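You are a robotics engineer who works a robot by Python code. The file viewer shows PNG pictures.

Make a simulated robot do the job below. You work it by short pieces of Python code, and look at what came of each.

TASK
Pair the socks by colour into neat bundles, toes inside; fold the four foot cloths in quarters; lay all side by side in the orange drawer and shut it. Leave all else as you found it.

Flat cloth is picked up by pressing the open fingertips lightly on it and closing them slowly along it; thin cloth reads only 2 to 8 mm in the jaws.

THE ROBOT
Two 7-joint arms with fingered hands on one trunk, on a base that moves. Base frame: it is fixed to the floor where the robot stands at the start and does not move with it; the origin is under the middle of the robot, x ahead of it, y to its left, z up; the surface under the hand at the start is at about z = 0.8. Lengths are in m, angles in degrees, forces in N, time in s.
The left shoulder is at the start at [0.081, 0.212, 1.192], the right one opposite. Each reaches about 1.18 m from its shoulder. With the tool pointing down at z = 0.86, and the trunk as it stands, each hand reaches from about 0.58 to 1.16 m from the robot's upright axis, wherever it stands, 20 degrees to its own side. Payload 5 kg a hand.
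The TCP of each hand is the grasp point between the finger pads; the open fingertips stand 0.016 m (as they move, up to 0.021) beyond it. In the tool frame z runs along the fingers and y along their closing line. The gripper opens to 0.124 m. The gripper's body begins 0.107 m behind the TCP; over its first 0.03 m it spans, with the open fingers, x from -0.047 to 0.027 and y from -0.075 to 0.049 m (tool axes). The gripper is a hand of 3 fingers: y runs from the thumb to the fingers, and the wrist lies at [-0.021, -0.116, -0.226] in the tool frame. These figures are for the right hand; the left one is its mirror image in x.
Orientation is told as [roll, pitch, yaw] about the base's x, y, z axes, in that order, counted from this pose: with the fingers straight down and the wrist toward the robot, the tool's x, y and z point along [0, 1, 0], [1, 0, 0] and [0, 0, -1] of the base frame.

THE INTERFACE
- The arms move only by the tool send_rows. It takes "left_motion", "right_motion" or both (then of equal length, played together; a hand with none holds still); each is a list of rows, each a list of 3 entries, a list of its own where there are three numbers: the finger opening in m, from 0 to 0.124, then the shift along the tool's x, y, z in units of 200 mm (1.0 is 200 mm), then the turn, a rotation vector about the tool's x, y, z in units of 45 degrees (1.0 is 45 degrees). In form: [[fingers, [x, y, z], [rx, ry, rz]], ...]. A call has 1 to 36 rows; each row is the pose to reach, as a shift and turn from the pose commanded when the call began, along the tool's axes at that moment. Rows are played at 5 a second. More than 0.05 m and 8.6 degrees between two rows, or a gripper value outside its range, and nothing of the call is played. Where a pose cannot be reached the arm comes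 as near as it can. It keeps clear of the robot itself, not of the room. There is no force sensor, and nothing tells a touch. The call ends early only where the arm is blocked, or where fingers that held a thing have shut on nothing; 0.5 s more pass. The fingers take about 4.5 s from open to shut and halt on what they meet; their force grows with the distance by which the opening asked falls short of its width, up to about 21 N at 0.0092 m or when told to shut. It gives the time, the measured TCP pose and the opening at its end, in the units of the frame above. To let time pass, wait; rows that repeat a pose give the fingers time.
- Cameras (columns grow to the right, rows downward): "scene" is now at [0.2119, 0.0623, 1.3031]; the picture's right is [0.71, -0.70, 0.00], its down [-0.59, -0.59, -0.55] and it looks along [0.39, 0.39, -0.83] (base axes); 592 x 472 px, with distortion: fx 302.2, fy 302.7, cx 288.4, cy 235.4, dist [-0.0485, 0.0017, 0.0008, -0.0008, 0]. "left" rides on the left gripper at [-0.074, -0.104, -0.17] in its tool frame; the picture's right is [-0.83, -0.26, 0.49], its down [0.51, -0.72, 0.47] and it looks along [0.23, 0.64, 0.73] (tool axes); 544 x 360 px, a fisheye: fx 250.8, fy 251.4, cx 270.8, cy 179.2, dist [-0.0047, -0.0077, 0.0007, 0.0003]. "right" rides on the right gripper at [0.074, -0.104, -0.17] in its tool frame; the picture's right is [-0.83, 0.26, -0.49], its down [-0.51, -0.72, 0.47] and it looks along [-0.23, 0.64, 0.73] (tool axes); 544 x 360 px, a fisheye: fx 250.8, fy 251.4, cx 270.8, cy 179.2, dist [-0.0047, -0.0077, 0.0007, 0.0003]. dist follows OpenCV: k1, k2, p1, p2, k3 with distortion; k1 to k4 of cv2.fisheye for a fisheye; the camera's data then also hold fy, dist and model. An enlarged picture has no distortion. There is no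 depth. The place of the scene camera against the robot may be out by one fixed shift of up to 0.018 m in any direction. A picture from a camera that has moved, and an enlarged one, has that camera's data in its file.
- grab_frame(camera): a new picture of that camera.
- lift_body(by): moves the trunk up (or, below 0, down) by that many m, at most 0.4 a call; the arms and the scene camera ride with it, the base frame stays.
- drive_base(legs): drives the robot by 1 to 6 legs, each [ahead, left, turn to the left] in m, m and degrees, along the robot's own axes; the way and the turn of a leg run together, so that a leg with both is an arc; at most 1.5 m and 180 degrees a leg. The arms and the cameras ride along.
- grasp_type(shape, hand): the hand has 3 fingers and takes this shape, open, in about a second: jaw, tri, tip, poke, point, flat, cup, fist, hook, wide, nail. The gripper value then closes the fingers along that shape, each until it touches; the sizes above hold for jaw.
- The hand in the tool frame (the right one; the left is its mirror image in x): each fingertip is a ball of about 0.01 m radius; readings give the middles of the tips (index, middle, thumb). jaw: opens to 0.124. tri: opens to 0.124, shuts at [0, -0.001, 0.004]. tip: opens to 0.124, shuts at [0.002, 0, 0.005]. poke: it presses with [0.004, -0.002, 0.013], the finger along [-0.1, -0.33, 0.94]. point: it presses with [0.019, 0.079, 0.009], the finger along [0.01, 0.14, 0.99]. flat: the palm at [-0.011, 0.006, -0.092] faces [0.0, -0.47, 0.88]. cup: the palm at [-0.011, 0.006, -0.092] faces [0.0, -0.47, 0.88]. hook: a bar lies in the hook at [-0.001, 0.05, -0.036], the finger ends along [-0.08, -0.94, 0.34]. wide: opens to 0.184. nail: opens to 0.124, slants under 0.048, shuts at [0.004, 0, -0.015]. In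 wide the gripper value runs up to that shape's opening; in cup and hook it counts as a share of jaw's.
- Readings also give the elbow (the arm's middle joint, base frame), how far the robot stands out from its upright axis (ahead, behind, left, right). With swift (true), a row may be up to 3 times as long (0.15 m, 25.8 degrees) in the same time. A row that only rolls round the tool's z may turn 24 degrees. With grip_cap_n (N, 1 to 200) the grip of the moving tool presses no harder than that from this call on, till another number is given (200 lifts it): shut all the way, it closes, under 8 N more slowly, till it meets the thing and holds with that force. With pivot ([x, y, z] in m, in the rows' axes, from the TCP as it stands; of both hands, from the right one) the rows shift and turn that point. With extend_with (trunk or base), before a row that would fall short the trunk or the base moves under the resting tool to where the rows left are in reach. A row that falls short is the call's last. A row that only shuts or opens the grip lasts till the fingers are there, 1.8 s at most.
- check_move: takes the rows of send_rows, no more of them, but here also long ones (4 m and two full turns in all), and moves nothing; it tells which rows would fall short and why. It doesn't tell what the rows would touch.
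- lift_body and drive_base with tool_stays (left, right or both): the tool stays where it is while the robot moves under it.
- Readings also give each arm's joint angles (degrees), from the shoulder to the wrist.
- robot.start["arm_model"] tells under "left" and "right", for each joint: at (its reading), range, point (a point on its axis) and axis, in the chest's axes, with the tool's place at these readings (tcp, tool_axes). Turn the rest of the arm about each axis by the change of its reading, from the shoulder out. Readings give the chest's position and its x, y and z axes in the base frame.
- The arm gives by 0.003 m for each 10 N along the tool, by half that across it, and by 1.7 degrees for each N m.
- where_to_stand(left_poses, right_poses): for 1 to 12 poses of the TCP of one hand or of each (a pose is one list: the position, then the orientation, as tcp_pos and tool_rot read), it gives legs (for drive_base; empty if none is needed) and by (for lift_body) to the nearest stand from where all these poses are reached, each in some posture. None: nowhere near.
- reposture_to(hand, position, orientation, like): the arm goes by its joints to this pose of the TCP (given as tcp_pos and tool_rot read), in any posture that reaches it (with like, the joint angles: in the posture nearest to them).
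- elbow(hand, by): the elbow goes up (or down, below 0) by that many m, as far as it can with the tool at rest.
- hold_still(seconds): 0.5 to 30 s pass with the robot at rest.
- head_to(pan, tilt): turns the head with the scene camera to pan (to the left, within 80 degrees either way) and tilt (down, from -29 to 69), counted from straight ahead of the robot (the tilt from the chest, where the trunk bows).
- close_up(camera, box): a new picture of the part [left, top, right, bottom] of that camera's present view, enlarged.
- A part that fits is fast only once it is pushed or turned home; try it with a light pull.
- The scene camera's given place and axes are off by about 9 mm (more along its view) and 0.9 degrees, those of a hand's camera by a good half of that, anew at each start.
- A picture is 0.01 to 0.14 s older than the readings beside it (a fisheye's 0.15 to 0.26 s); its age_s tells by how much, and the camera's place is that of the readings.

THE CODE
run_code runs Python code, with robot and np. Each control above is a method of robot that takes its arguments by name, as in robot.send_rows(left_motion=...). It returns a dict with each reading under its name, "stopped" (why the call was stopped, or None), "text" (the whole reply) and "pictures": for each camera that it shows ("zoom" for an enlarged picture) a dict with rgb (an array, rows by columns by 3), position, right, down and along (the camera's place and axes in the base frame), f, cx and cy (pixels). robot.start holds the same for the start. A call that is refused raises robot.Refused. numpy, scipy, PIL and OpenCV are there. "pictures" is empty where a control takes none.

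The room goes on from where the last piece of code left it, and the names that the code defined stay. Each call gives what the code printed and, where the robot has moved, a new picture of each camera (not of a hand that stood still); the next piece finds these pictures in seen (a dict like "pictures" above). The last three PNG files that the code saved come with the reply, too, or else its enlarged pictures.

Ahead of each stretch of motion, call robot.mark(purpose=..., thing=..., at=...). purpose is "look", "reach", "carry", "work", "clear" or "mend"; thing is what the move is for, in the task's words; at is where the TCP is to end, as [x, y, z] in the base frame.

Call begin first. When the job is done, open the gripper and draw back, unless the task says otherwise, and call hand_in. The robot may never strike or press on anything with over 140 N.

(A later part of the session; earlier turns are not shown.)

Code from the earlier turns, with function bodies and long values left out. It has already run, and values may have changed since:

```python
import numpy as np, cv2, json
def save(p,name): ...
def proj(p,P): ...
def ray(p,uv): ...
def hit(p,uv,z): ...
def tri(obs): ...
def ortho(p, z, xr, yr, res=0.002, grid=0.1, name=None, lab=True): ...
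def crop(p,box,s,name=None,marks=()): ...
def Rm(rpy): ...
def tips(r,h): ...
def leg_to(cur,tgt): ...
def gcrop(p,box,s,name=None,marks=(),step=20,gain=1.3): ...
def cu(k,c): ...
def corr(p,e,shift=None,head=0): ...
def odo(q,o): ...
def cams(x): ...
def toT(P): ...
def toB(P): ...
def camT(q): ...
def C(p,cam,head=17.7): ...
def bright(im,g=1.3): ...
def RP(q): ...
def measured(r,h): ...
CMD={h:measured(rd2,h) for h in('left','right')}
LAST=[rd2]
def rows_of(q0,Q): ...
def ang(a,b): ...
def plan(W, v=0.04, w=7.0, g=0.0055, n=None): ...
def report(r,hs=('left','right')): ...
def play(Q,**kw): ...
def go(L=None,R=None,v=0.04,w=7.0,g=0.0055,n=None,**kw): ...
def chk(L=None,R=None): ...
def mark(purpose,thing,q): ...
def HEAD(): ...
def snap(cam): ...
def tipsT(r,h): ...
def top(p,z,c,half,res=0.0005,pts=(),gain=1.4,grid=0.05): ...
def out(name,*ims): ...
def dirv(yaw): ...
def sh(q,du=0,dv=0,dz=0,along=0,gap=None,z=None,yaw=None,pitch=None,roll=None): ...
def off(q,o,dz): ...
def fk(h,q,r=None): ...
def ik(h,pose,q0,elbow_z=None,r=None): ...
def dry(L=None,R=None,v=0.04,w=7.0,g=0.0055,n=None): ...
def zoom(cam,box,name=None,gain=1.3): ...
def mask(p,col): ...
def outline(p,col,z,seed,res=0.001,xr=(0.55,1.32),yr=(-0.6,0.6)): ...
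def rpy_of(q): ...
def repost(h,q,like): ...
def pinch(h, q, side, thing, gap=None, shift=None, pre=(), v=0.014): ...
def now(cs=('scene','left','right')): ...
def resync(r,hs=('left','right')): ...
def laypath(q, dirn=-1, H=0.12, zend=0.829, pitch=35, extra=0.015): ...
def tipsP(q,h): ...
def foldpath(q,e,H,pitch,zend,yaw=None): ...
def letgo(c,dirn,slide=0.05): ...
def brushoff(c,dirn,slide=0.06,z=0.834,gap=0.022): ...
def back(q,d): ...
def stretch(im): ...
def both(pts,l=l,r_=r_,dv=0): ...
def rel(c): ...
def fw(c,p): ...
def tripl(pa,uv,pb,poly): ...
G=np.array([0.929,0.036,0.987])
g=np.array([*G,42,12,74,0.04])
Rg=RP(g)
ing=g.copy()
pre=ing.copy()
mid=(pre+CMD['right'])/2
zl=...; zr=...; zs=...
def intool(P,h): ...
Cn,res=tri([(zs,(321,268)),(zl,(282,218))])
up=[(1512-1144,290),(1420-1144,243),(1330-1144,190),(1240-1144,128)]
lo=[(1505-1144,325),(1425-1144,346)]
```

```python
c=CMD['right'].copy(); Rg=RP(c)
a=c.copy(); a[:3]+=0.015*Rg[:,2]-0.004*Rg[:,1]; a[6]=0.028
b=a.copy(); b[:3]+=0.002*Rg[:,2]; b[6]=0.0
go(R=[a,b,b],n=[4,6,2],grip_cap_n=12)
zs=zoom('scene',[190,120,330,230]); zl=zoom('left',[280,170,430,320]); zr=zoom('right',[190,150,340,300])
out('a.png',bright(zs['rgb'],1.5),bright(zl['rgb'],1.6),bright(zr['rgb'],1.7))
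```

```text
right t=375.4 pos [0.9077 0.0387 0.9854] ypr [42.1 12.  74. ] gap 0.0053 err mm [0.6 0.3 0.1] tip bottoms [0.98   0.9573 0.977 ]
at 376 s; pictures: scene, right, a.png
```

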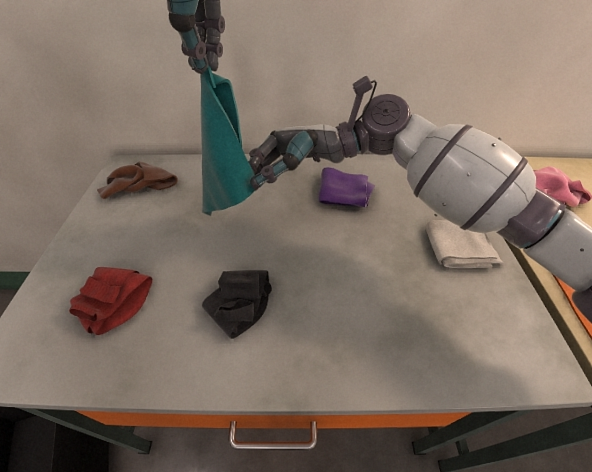

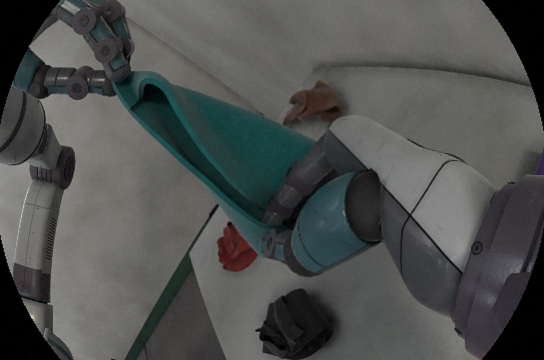

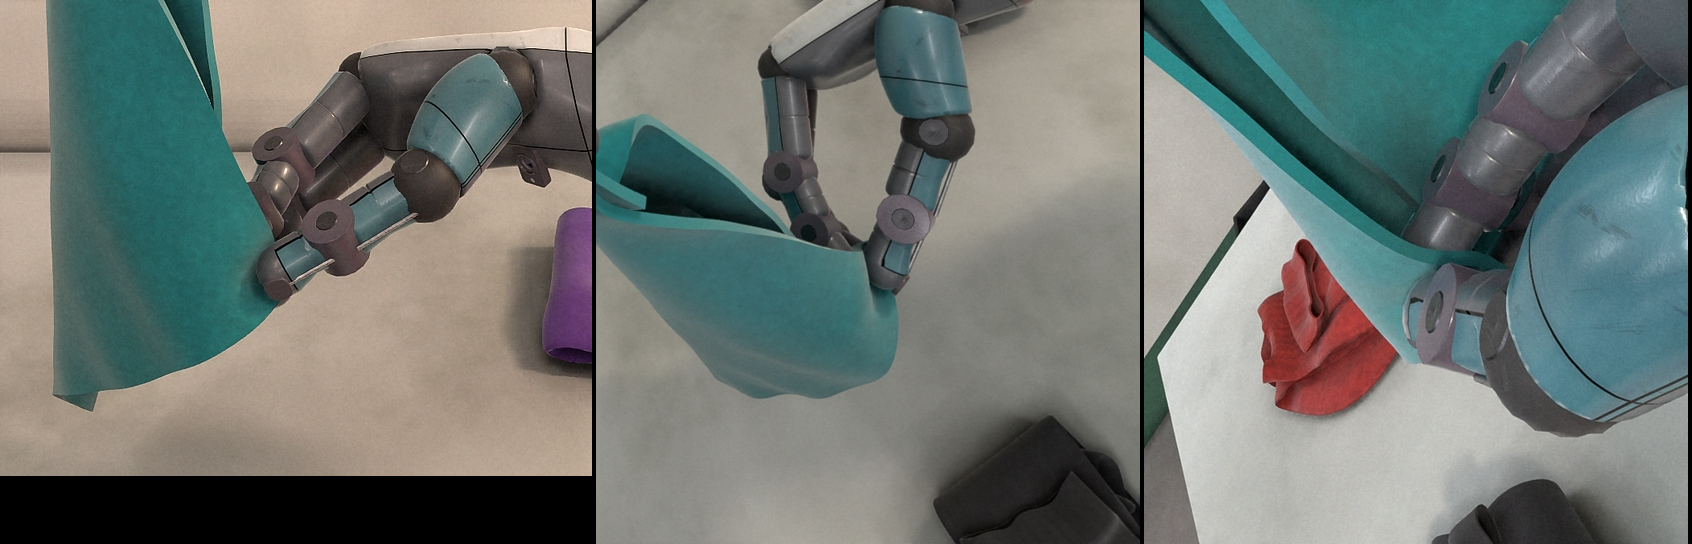

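```python
def swing(M,phi,d=0.188):
    o=d/2*np.array([0,np.cos(np.radians(phi)),np.sin(np.radians(phi))]); return np.array(M)+o,np.array(M)-o
L=[];R=[]
for M,phi,(ly,lr),(ry,rp,rr) in (((0.925,0.06,1.09),45,(-10,-3),(25,7,48)),((0.925,0.05,1.10),0,(-4,-12),(6,0,8)),((0.925,0.05,1.10),-38,(0,-42),(0,0,-12)),((0.925,0.05,1.095),-64,(0,-66),(0,0,-20))):
    a,b=swing(M,phi); L.append(np.array([*a,ly,0,lr,0])); R.append(np.array([*b,ry,rp,rr,0]))
if dry(L,R,v=0.03):
    mark('mend','teal foot cloth',R[-1]); go(L=L,R=R,v=0.03)
    zs=zoom('scene',[170,20,370,240]); zl=zoom('left',[200,120,380,300])
    out('a.png',bright(zs['rgb'],1.5),bright(zl['rgb'],1.6))
```

```text
19 rows: every row is in reach
left t=380.7 pos [0.9253 0.0912 1.01  ] ypr [ -0.2   0.2 -66.2] gap 0.0026 err mm [ 0.3 -0.  -0.5] tip bottoms [1.0051 0.9845 0.9981]
right t=380.7 pos [0.9256 0.0095 1.1786] ypr [ -0.2   0.2 -20. ] gap 0.0043 err mm [ 0.6  0.7 -0.9] tip bottoms [1.1616 1.1714 1.1669]
at 381 s; pictures: scene, right, left, a.png
```

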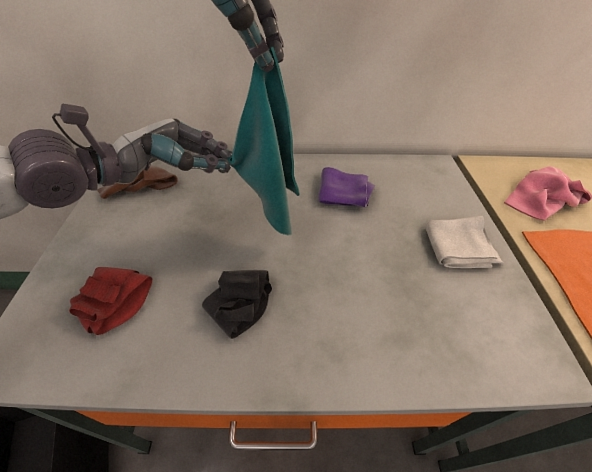

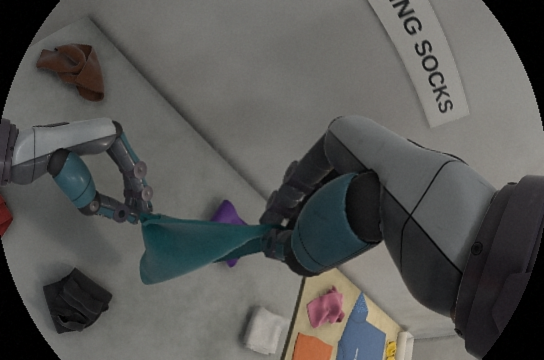

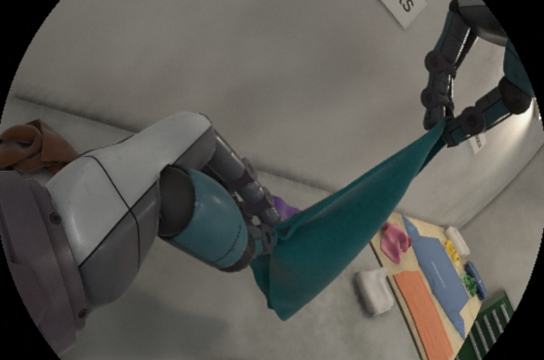

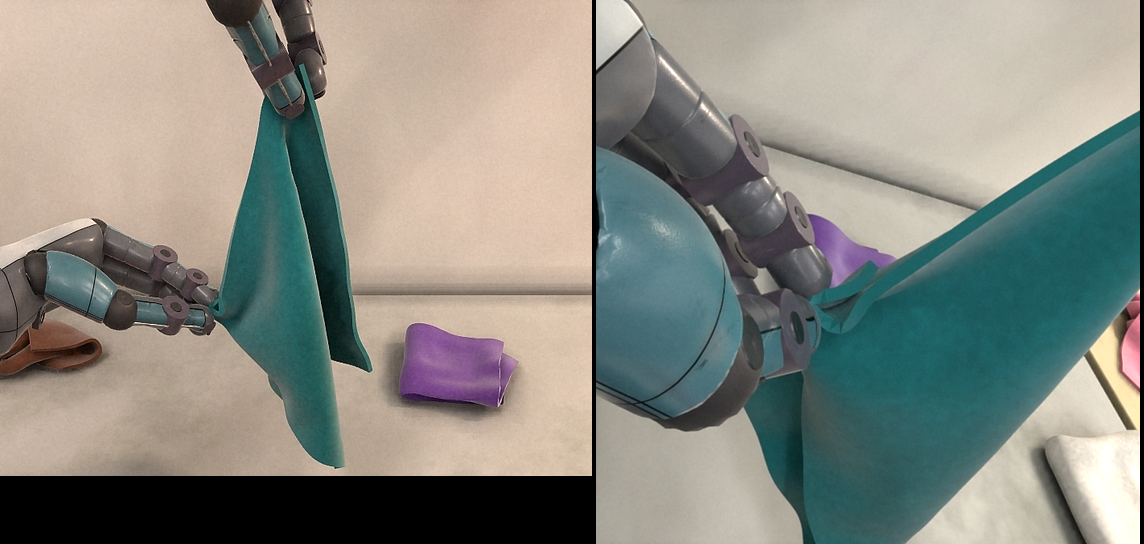

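```python
c=CMD['left'].copy(); a=sh(c,gap=0.02); b=sh(c,dv=0.03,dz=-0.02,gap=0.046)
mark('reach','teal foot cloth',b); go(L=[a,b,b],n=[4,6,4])
zs=zoom('scene',[190,100,330,240]); zl=zoom('left',[230,150,400,320]); zr=zoom('right',[90,160,250,320])
out('a.png',bright(zs['rgb'],1.5),bright(zl['rgb'],1.7),bright(zr['rgb'],1.7))
```

```text
left t=385.5 pos [0.9262 0.1215 0.9896] ypr [ -0.2   0.1 -66.1] gap 0.0444 err mm [ 1.2  0.3 -0.9] tip bottoms [0.986  0.9628 0.9782]
at 386 s; pictures: scene, left, a.png
```

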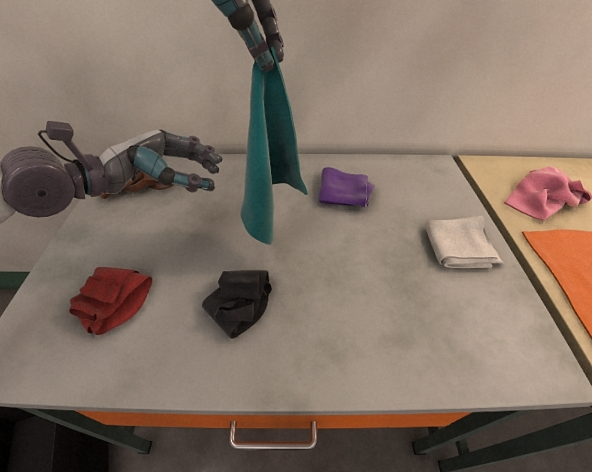

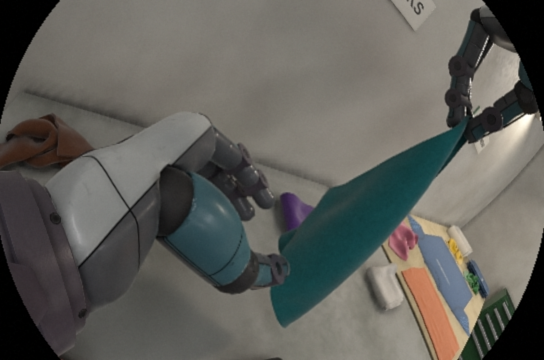

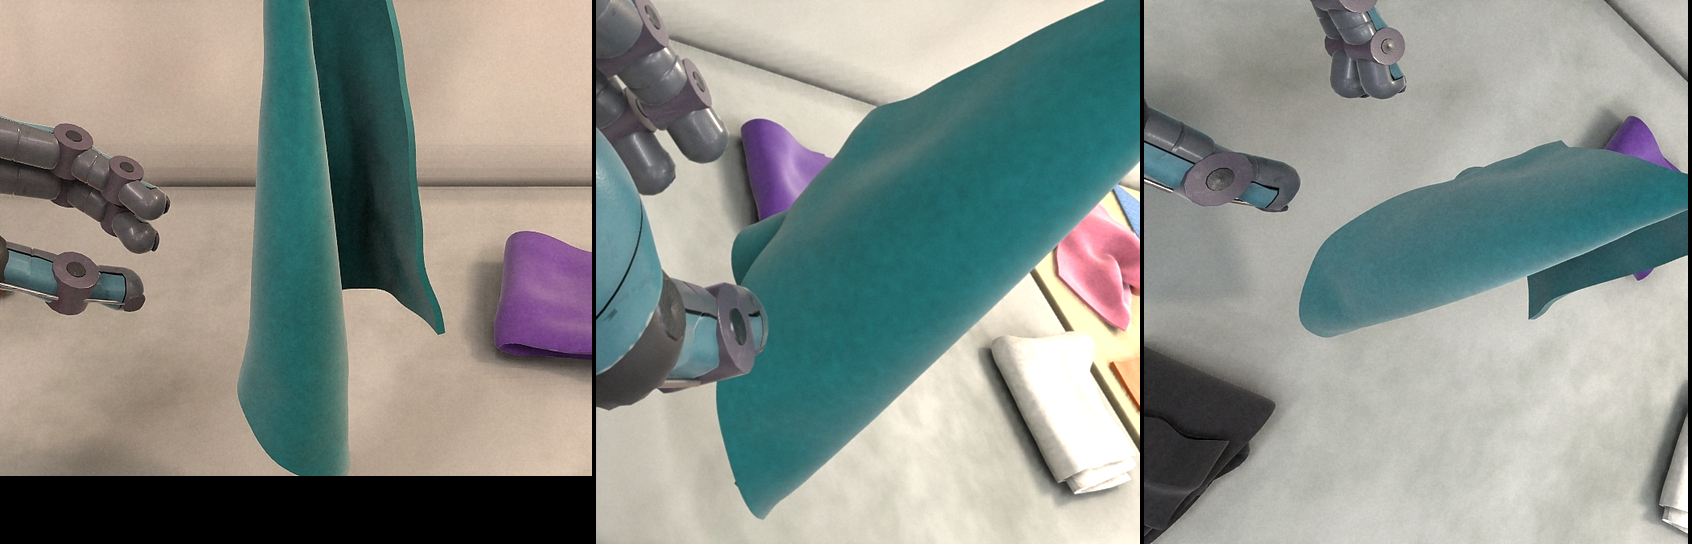

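```python
zs=zoom('scene',[190,100,330,250]); zl=zoom('left',[270,150,380,260]); zr=zoom('right',[130,170,250,290])
out('a.png',bright(zs['rgb'],1.5),bright(zl['rgb'],1.9),bright(zr['rgb'],1.9))
print(zs['position'],zl['position'],zr['position'])
```

```text
[ 0.4743 -0.0175  1.3141] [0.8236 0.2485 1.1289] [0.8282 0.1412 1.3162]
at 388 s; pictures: a.png
```

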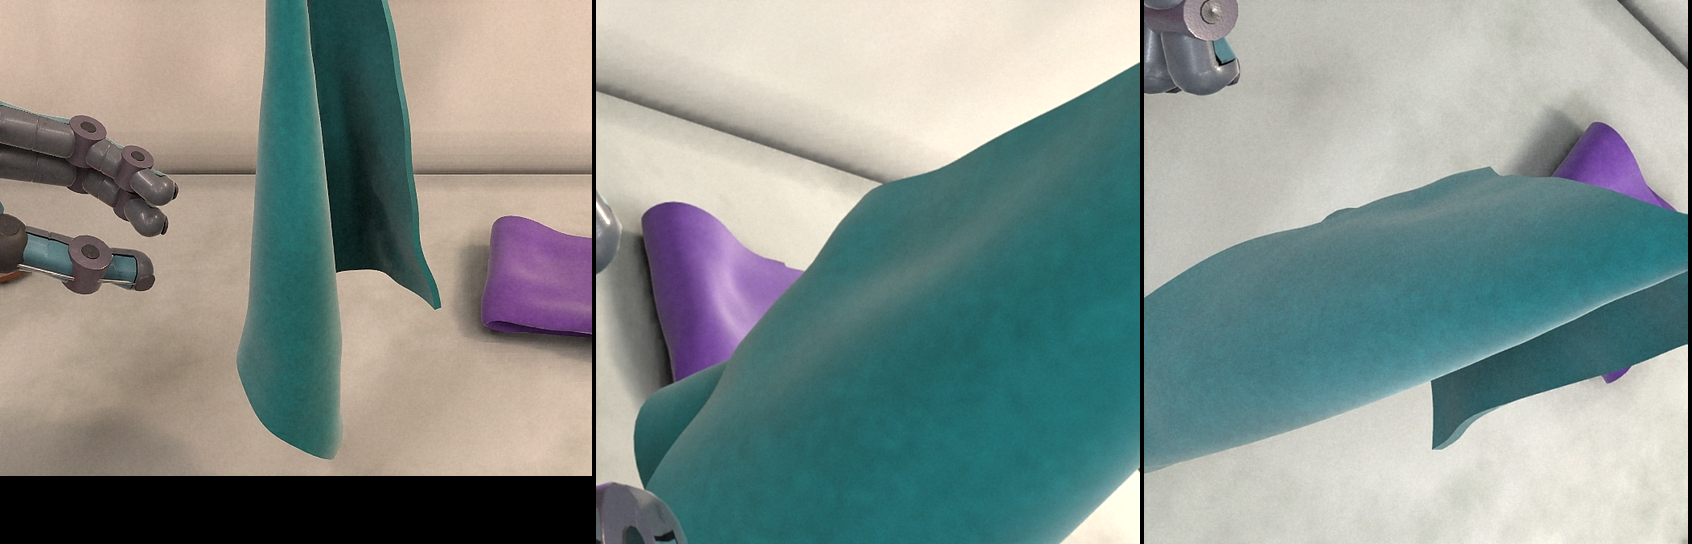

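```python
print('TL',tri([(zs,(437,308)),(zr,(292,449))]))
print('BR',tri([(zl,(284,185)),(zr,(347,167))]))
gp=CMD['right'][:3]
for z in (1.0,0.98,0.96,0.95): P=hit(zr,(347,167),z); print(P,np.linalg.norm(np.r_[P[:2],z]-gp),proj(zl,np.r_[P[:2],z]),proj(zs,np.r_[P[:2],z]))
```

```text
TL (array([ 0.9076, -0.0534,  0.9453]), [array([ 0.6, -0.5]), array([-1.2,  0. ])])
BR (array([0.9861, 0.0115, 1.0096]), [array([-4.8, -9.4]), array([-1.5,  7.3])])
[0.994  0.0084 1.    ] 0.1922761418607745 [250.8121 178.3339] [333.3753 148.3088]
[ 1.0044 -0.      0.98  ] 0.21490218389296287 [209.7325 199.2034] [348.3141 167.3226]
[ 1.0149 -0.0084  0.96  ] 0.23781654434260602 [173.665  217.5266] [362.2059 185.0037]
[ 1.0202 -0.0126  0.95  ] 0.24935704552228574 [157.2326 225.8746] [368.7929 193.3875]
at 388 s; pictures: none, as the robot has not moved
```

```python
R=[sh(CMD['right'],yaw=70,roll=-12)]; L=[sh(CMD['left'],du=0.06,dv=0.05,dz=-0.005,yaw=-25)]
R=[sh(CMD['right'],yaw=10,roll=-19),sh(CMD['right'],yaw=60,roll=-13)]+R+R
L=[sh(CMD['left'],du=0.01,dv=0.025,yaw=-4),sh(L[0],du=-0.005)]+L+L
if dry(L,R,n=[3,9,4,4]):
    mark('reach','teal foot cloth',L[-1]); go(L=L,R=R,n=[3,9,4,4])
    zs=zoom('scene',[170,100,330,250]); zl=zoom('left',[230,150,400,320]); pr=snap('right')
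    out('a.png',bright(zs['rgb'],1.5),bright(zl['rgb'],1.7),bright(pr['rgb'],1.7))
```

```text
20 rows: every row is in reach
left t=391.8 pos [0.9856 0.1707 0.9852] ypr [-24.8   0.  -66.2] gap 0.0444 err mm [ 0.6 -0.5 -0.3] tip bottoms [0.9817 0.9585 0.9737]
right t=391.8 pos [0.9257 0.009  1.1786] ypr [ 69.8  -0.1 -12. ] gap 0.0043 err mm [ 0.7  0.2 -0.9] tip bottoms [1.1632 1.1691 1.1665]
at 392 s; pictures: scene, right, left, a.png
```

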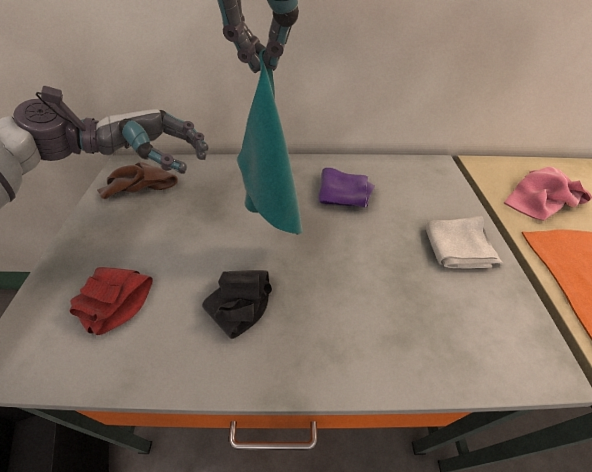

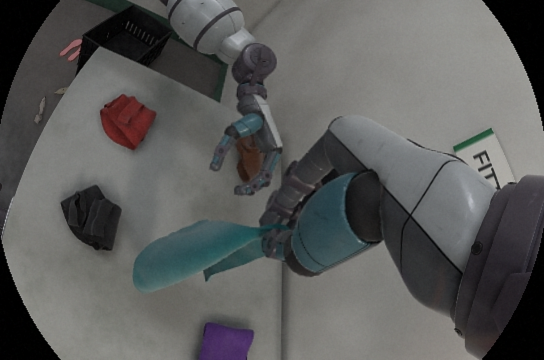

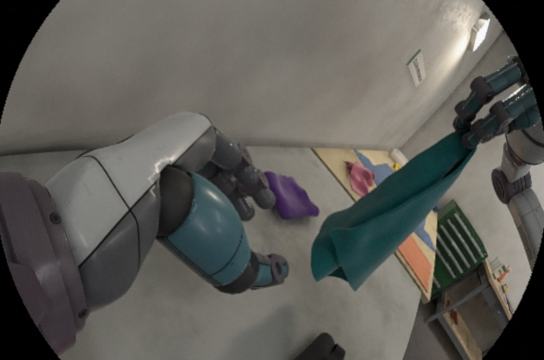

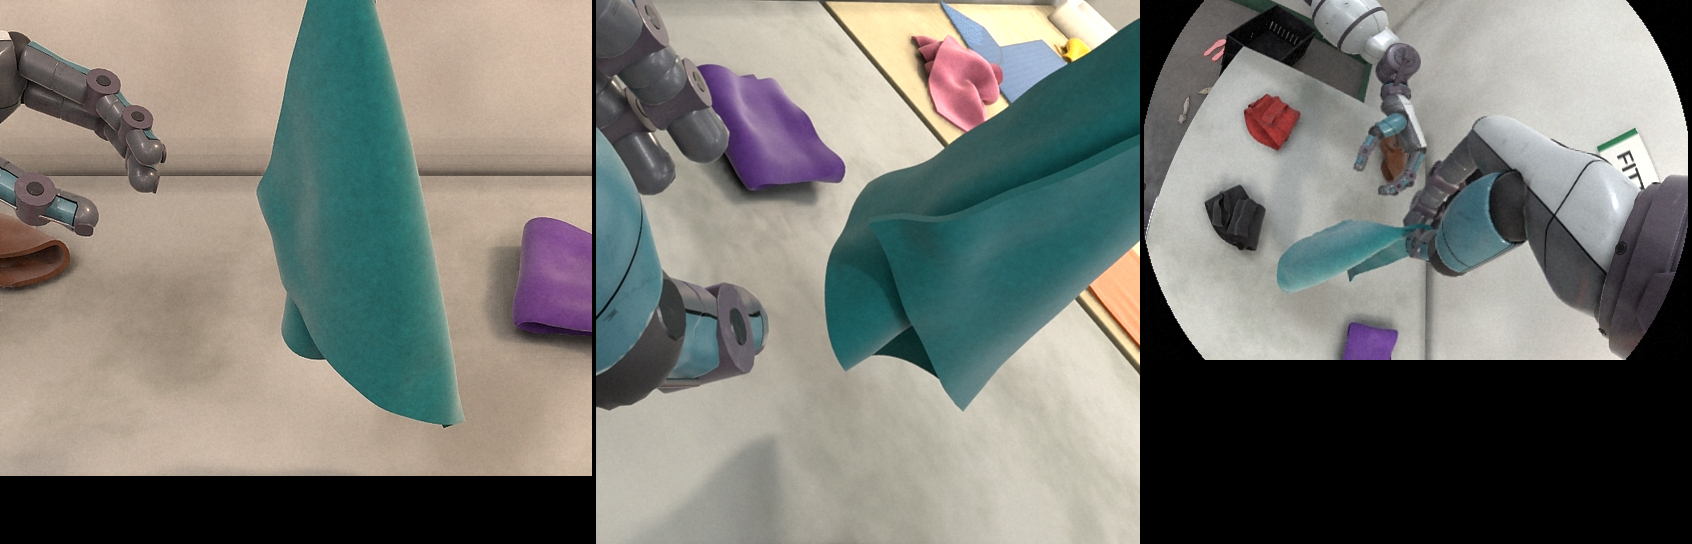

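```python
import time; time.sleep(1.5)
zs=zoom('scene',[200,110,320,240]); zl=zoom('left',[290,185,400,295]); zr=zoom('right',[130,175,250,295])
out('a.png',bright(zs['rgb'],1.6),bright(zl['rgb'],1.9),bright(zr['rgb'],1.7))
```

```text
at 392 s; pictures: a.png
```

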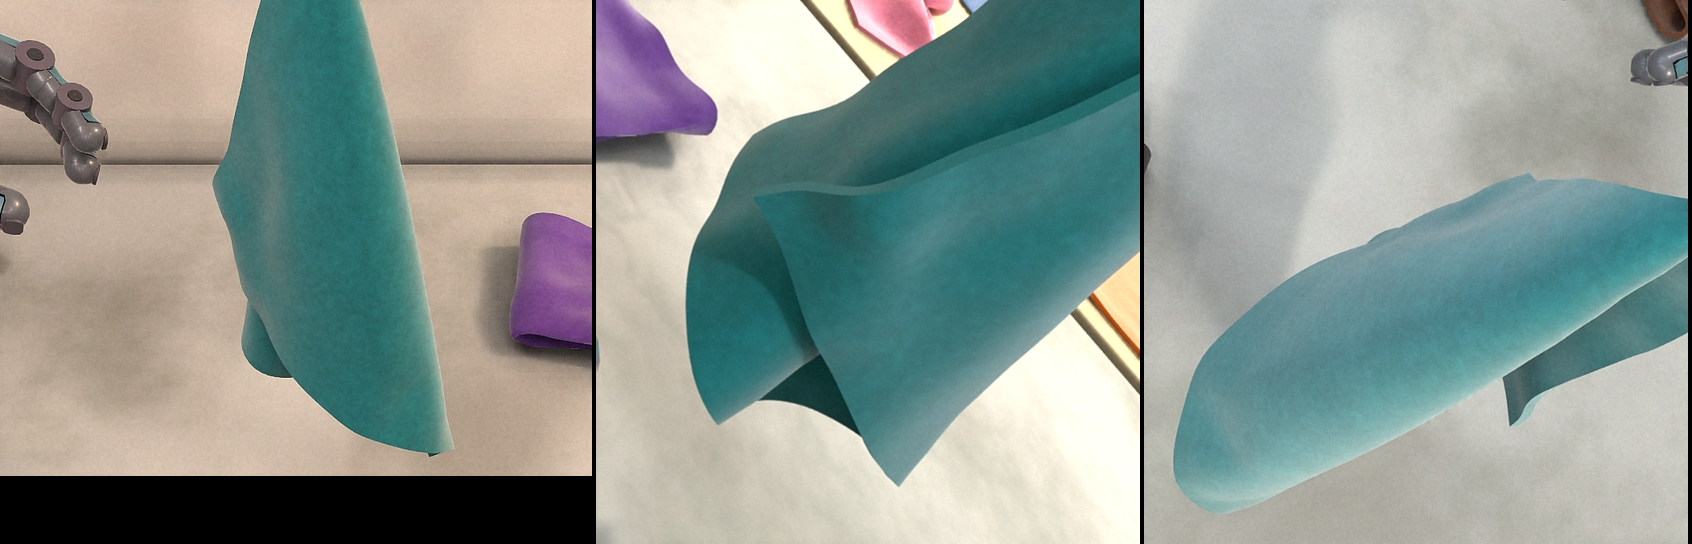

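```python
Cn,res=tri([(zs,(213,181)),(zl,(160,195)),(zr,(386,175))]); print(Cn,res, np.linalg.norm(Cn-CMD['right'][:3]))
print(tri([(zs,(213,181)),(zl,(160,195))]),tri([(zl,(160,195)),(zr,(386,175))]))
ups=[(213,181),(216,170),(229,156),(234,130),(247,90),(262,10)]; los=[(213,181),(222,208),(231,235),(240,280),(265,332),(292,376)]
for uv in ((200,188),(260,191),(320,176),(400,146),(500,100)): print('up',tripl(zl,uv,zs,ups))
for uv in ((180,235),(198,290),(222,350),(262,425)): print('lo',tripl(zl,uv,zs,los))
```

```text
[0.9546 0.077  0.9883] [array([-7.9, 16.8]), array([ 14.7, -17.2]), array([9.3, 4.4])] 0.20512081846523378
(array([0.9576, 0.0759, 0.988 ]), [array([-5.2, 13.9]), array([  8.5, -26.5])]) (array([0.953 , 0.0799, 0.9829]), [array([0.3, 1.2]), array([0.8, 0.2])])
up (array([0.9513, 0.0734, 0.9951]), 27.8)
up (array([0.9404, 0.0702, 1.0048]), 15.3)
up (array([0.9332, 0.0662, 1.0164]), 0.0)
up (array([0.9275, 0.056 , 1.0343]), 0.3)
up (array([0.9225, 0.0478, 1.0582]), 0.5)
lo (array([0.9419, 0.064 , 0.9712]), 0.3)
lo (array([0.9268, 0.0605, 0.9627]), 0.4)
lo (array([0.9088, 0.0516, 0.9512]), 0.4)
lo (array([0.8829, 0.0355, 0.9364]), 0.2)
at 392 s; pictures: none, as the robot has not moved
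```

```python
g=np.array([0.932,0.0643,0.9894,-50,4,-60,0.036]); Rg=RP(g)
ing=g.copy(); ing[:3]-=0.003*Rg[:,1]; pre=ing.copy(); pre[:3]-=0.055*Rg[:,2]
if dry(L=[pre,ing],v=[0.03,0.015]):
    mark('reach','teal foot cloth',g); go(L=[pre,ing],v=[0.03,0.015])
    zs=zoom('scene',[180,110,320,240]); zl=zoom('left',[200,150,350,300]); zr=zoom('right',[150,150,280,280])
    out('a.png',bright(zs['rgb'],1.5),bright(zl['rgb'],1.8),bright(zr['rgb'],1.7))
```

```text
10 rows: every row is in reach
left t=394.3 pos [0.931  0.0658 0.9889] ypr [-50.    4.  -60.4] gap 0.0355 err mm [ 0.9 -0.8 -0.7] tip bottoms [0.983  0.9622 0.9793]
at 395 s; pictures: scene, left, a.png
```

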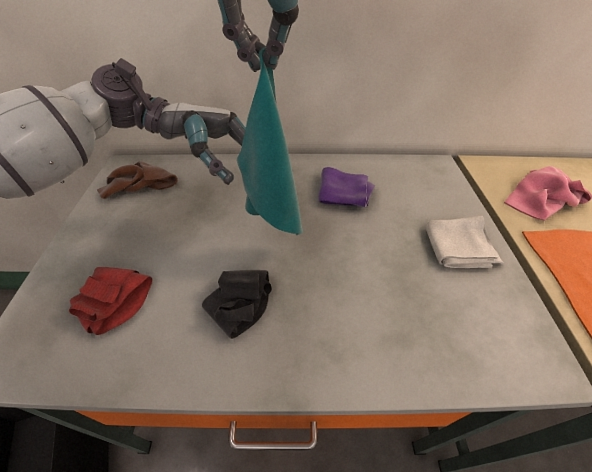

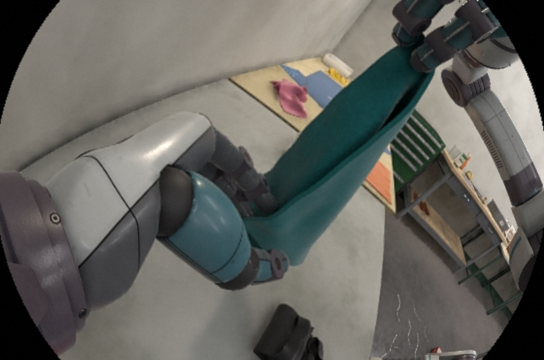

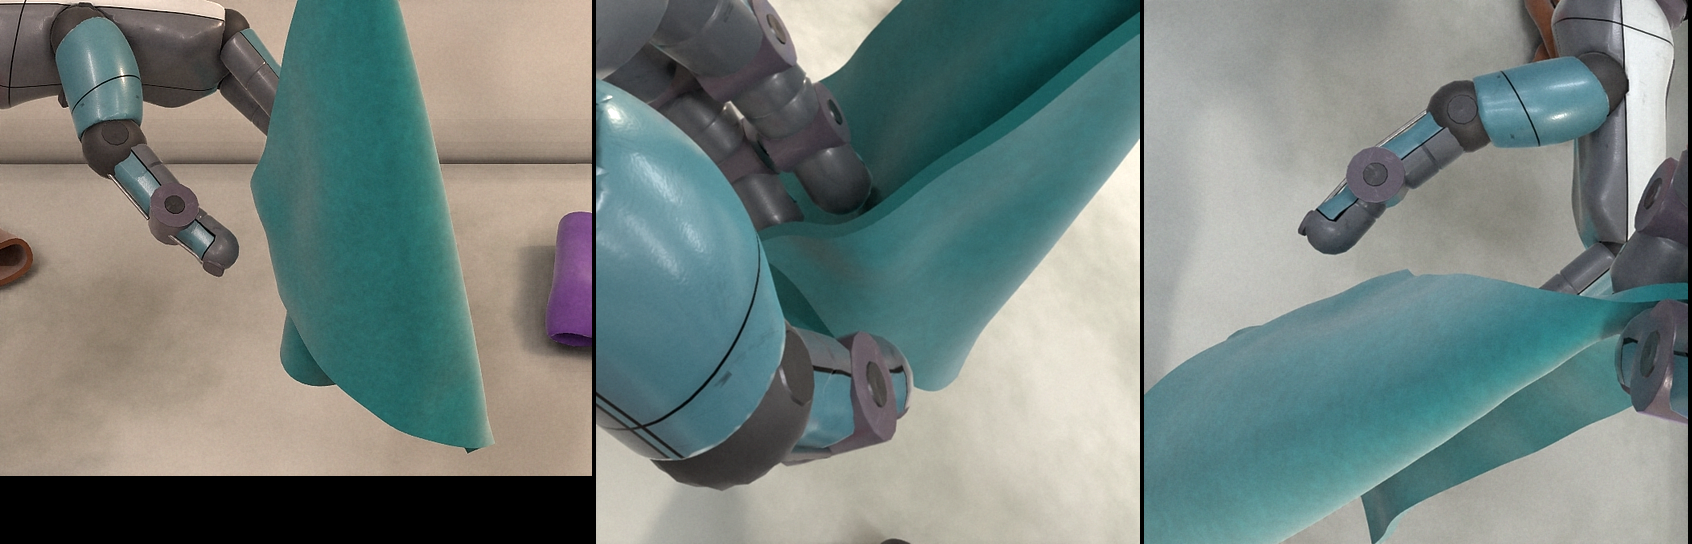

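```python
Cn,res=tri([(zl,(165,238)),(zr,(264,270))]); t=intool(Cn,'left'); print(Cn,res,t)
c=CMD['left'].copy(); Rg=RP(c)
want=np.array([0.019,0,-0.017]); dlt=t-want; dlt[1]=np.clip(dlt[1],-0.004,0.004); print(dlt)
if np.linalg.norm(dlt)<0.015:
    a=c.copy(); a[:3]+=Rg@dlt; a[6]=0.022; b=sh(a,gap=0)
    go(L=[a,b,b],n=[3,5,2],grip_cap_n=12)
    zs=zoom('scene',[180,110,320,240]); zl=zoom('left',[200,150,350,300]); zr=zoom('right',[150,150,280,280])
    out('a.png',bright(zs['rgb'],1.5),bright(zl['rgb'],1.8),bright(zr['rgb'],1.7))
```

```text
[0.9468 0.0753 0.9909] [array([2.4, 5.3]), array([3.1, 1.7])] [ 0.0079  0.004  -0.0167]
[-0.0111  0.004   0.0003]
left t=399.4 pos [0.9293 0.0586 0.998 ] ypr [-50.    4.  -60.4] gap 0.0067 err mm [ 0.7 -0.7 -0.8] tip bottoms [0.9918 0.9722 0.9882]
at 400 s; pictures: scene, left, a.png
```

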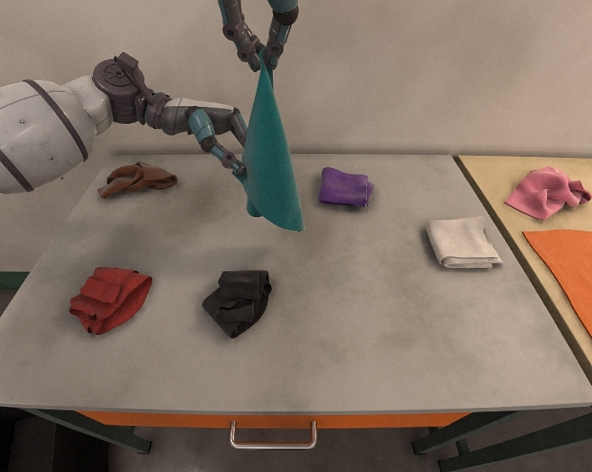

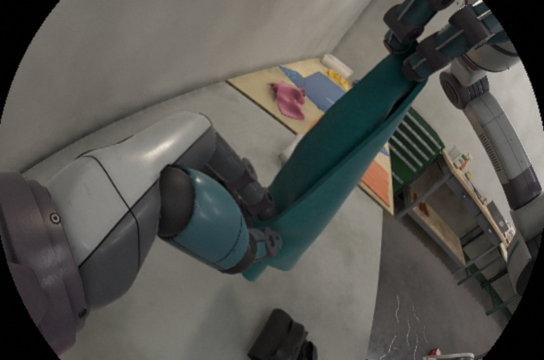

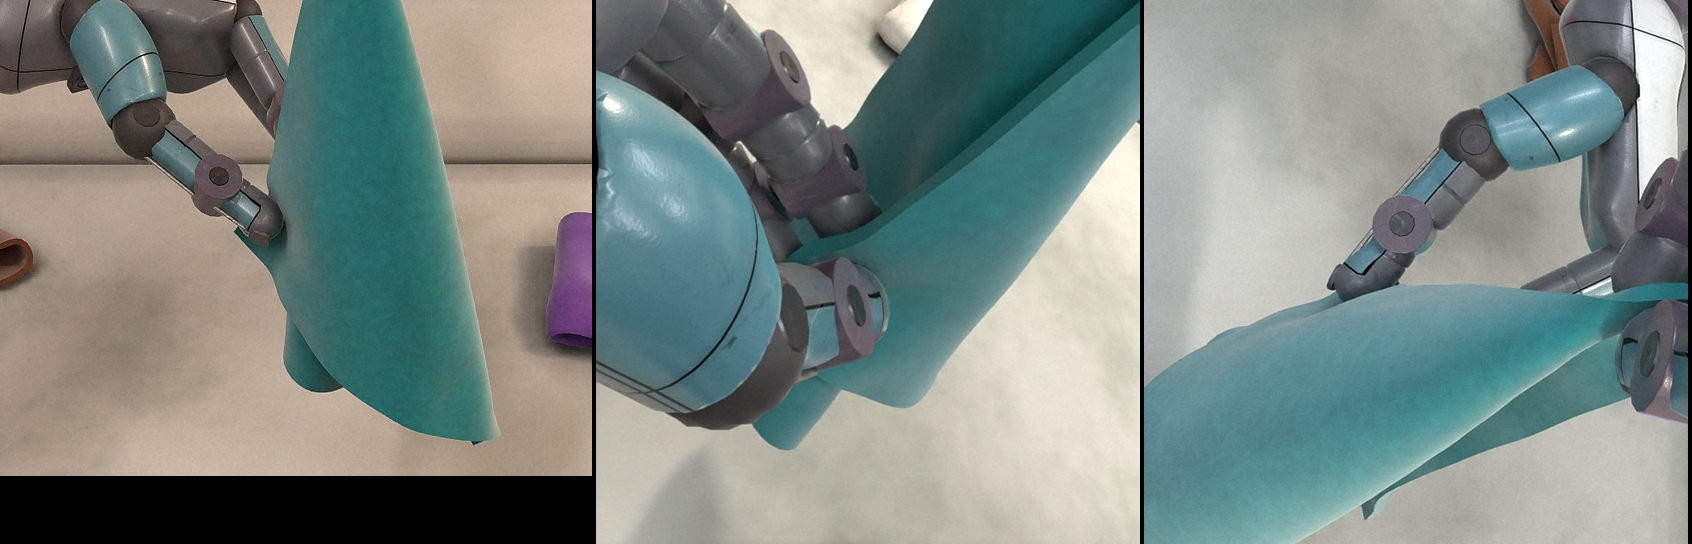

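```python
L=[];R=[]
for M,phi,d,(ly,lp,lr),(ry,rp,rr) in (((0.92,0.0,1.09),-50,0.188,(-32,2,-50),(42,0,-10)),((0.895,-0.09,1.085),-20,0.192,(-12,0,-22),(14,0,-3)),((0.87,-0.175,1.07),0,0.198,(-2,0,-3),(2,0,2))):
    a,b=swing(M,phi,d); L.append(np.array([*a,ly,lp,lr,0])); R.append(np.array([*b,ry,rp,rr,0]))
if dry(L,R,v=0.03,w=6):
    mark('carry','teal foot cloth',R[-1]); go(L=L,R=R,v=0.03,w=6)
    zs=zoom('scene',[280,100,500,290]); pl=snap('left'); pr=snap('right')
    out('a.png',bright(zs['rgb'],1.5))
```

```text
14 rows: every row is in reach
left t=403.9 pos [ 0.8706 -0.0763  1.0701] ypr [-2.1  0.1 -3. ] gap 0.0010 err mm [ 0.6 -0.3  0.1] tip bottoms [1.0565 1.0556 1.0574]
right t=403.9 pos [ 0.8702 -0.2724  1.0696] ypr [ 2.1 -0.1  2. ] gap 0.0043 err mm [ 0.2  1.6 -0.4] tip bottoms [1.0559 1.0562 1.0574]
at 405 s; pictures: scene, right, left, a.png
```

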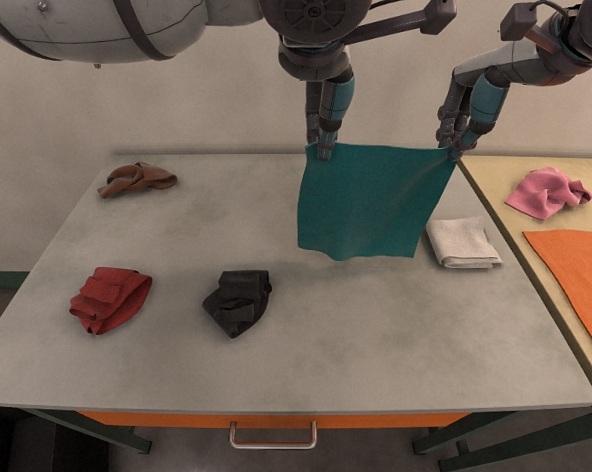

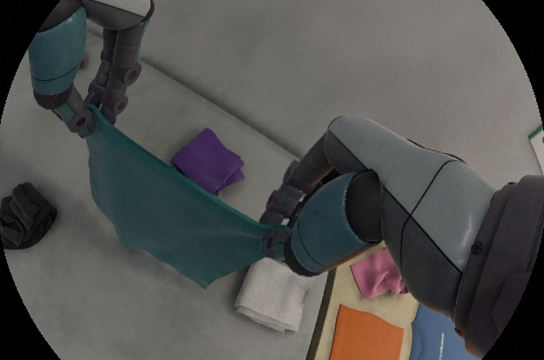

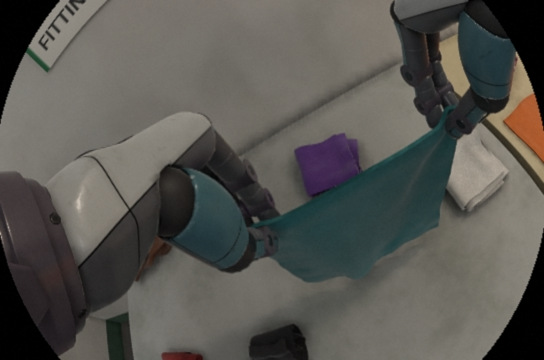

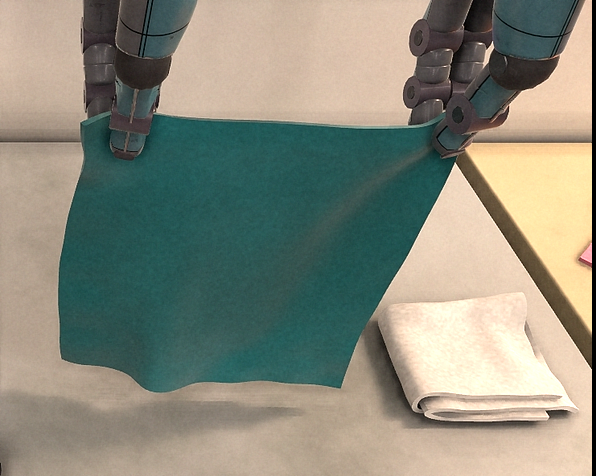

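```python
print('BRc',tri([(zs,(342,388)),(pl,(439,226)),(pr,(207,288))]))
print('BLc',tri([(zs,(62,358)),(pl,(305,282)),(pr,(92,200))]))
def hitu(p,uv,u):
    d=ray(p,uv); return p['position']+d*(u-p['position'][0])/d[0]
print('TL',hitu(zs,(80,124),0.868),'top at left grip',hitu(zs,(160,114),0.872),'top at right',hitu(zs,(440,120),0.872),'side at right',hitu(zs,(456,160),0.872))
l,r_=CMD['left'].copy(),CMD['right'].copy()
L,R=both([(0.852,1.04,0),(0.885,1.015,0),(0.945,0.982,0),(0.995,0.94,0)],l,r_)
for q in R: q[1]-=0.002
if dry(L,R,v=0.02):
    mark('work','teal foot cloth',R[-1]); go(L=L,R=R,v=0.02)
    zs=zoom('scene',[280,130,480,310])
    out('a.png',bright(zs['rgb'],1.4),top(zs,0.806,(0.9,-0.18),0.17,0.0007))
```

```text
BRc (array([ 0.849 , -0.2736,  0.8379]), [array([3.7, 0.9]), array([-2.1, -2.9]), array([-2.4,  2. ])])
BLc (array([ 0.8725, -0.0391,  0.8529]), [array([-0. ,  0.6]), array([ 0.5, -1.2]), array([-1.1, -0.1])])
TL [ 0.868  -0.0449  1.0745] top at left grip [ 0.872  -0.0933  1.0784] top at right [ 0.872  -0.2653  1.0729] side at right [ 0.872  -0.2873  1.044 ]
11 rows: every row is in reach
left t=410.8 pos [ 0.9956 -0.0771  0.9394] ypr [-2.1  0.3 -2.9] gap 0.0010 err mm [ 0.6 -1.1 -0.6] tip bottoms [0.9257 0.9249 0.9267]
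right t=410.8 pos [ 0.9956 -0.2748  0.9386] ypr [2.1 0.1 1.9] gap 0.0043 err mm [ 0.6  1.2 -1.4] tip bottoms [0.925  0.9251 0.9265]
at 411 s; pictures: scene, right, left, a.png
```

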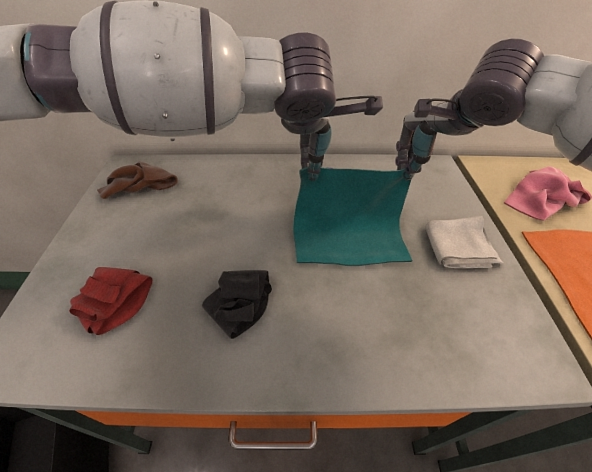

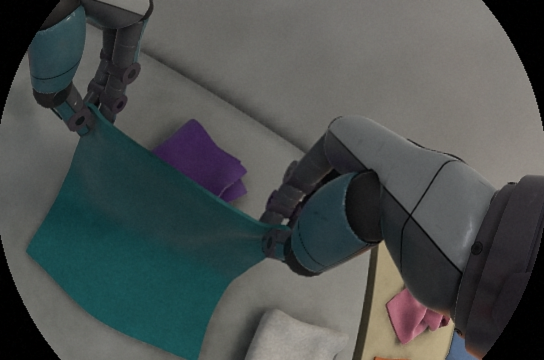

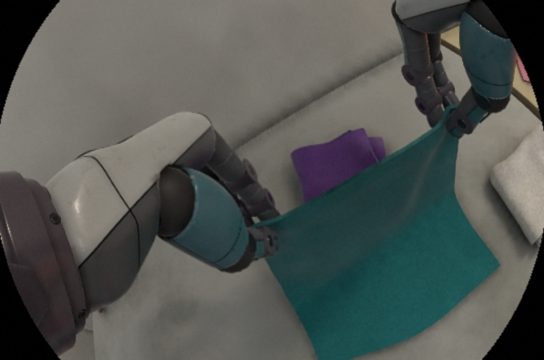

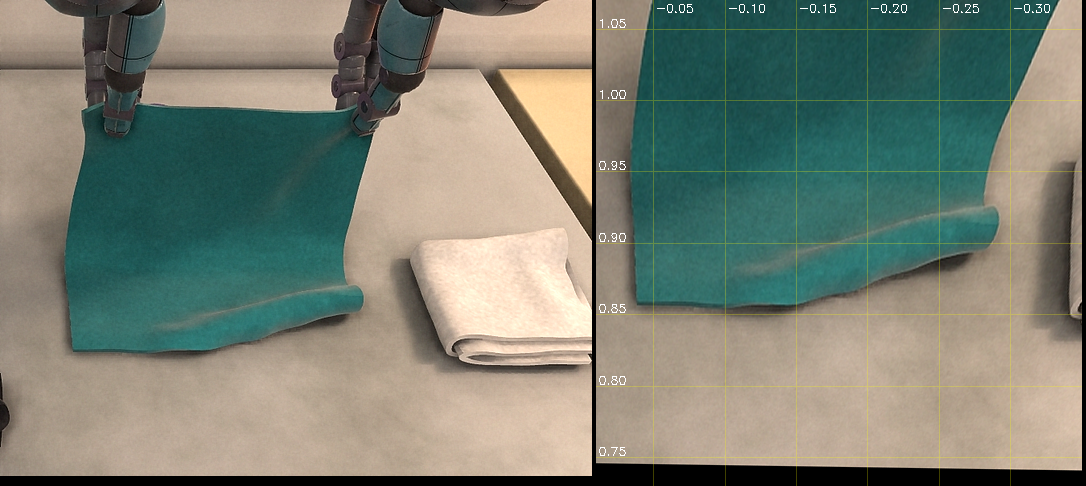

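```python
zs=zoom('scene',[280,130,480,310])
out('a.png',bright(zs['rgb'],1.4),top(zs,0.806,(0.9,-0.18),0.17,0.0007))
```

```text
at 411 s; pictures: a.png
```

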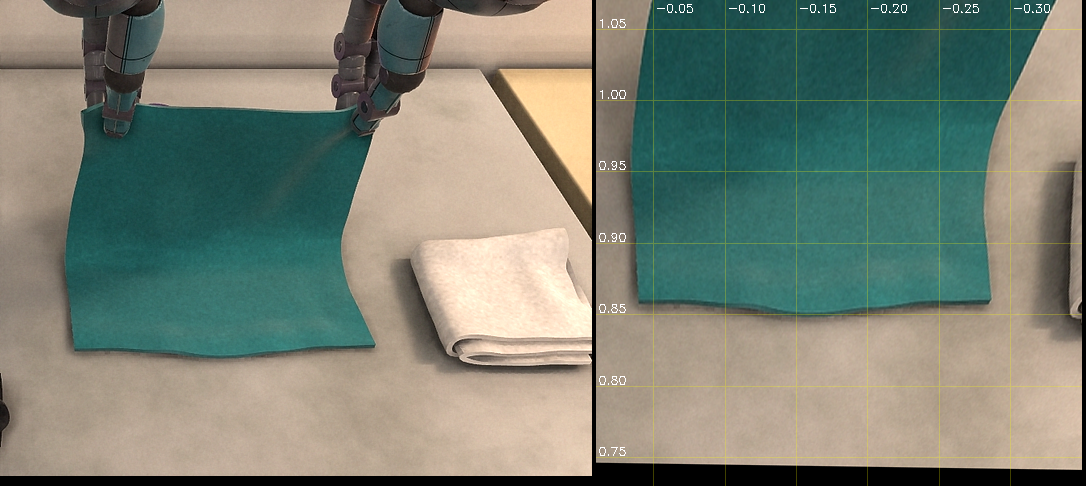

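```python
l,r_=CMD['left'].copy(),CMD['right'].copy()
L,R=both([(0.988,0.915,-8),(0.946,0.888,-22),(0.905,0.862,-34),(0.874,0.841,-42)],l,r_,dv=0.004)
for q in L: q[3]=0
for q in R: q[3]=0; q[5]=0
if dry(L+rel(L[-1]),R+rel(R[-1]),v=0.018,w=5):
    mark('work','teal foot cloth',R[-1]); go(L=L,R=R,v=0.018,w=5)
    L=rel(CMD['left']); R=rel(CMD['right'])
    L.append(sh(L[-1],dz=0.07,du=0.06,dv=0.14,pitch=0,roll=0,yaw=0,gap=0.046))
    R.append(sh(R[-1],dz=0.04,du=0.05,dv=0.03,pitch=0,roll=0,yaw=30,gap=0.06))
    if dry(L,R,v=[0.01,0.01,0.015,0.03,0.04],g=0.006):
        mark('clear','teal foot cloth',R[-1]); go(L=L,R=R,v=[0.01,0.01,0.015,0.03,0.04],g=0.006)
        zs=zoom('scene',[280,170,480,310])
        out('a.png',bright(zs['rgb'],1.4),top(zs,0.812,(0.9,-0.18),0.17,0.0007))
        print(LAST[0]['right_joint angles'],LAST[0]['left_joint angles'])
```

```text
21 rows: every row is in reach
left t=413.8 pos [ 0.8743 -0.0731  0.8408] ypr [  0.4 -42.2  -3.4] gap 0.0007 err mm [ 0.3 -1.1 -0.2] tip bottoms [0.8349 0.8334 0.8236]
right t=413.8 pos [ 0.8741 -0.2709  0.8408] ypr [ -0.  -41.9   0.1] gap 0.0043 err mm [ 0.1  1.1 -0.2] tip bottoms [0.8355 0.8354 0.8245]
19 rows: every row is in reach
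left t=419.1 pos [0.8774 0.0677 0.9738] ypr [ 0.2 -0.1  0.1] gap 0.0456 err mm [ 0.4 -0.3 -0.2] tip bottoms [0.959  0.9602 0.9611]
right t=419.1 pos [ 0.8675 -0.2409  0.9441] ypr [30.   0.2  0. ] gap 0.0588 err mm [0.5 1.1 0.1] tip bottoms [0.9293 0.9286 0.9304]
[116.2, 71.5, -88.0, 126.7, 69.8, -56.2, 30.6] [123.8, 45.4, -92.6, 128.8, 54.7, -84.9, 85.9]
at 419 s; pictures: scene, right, left, a.png
```

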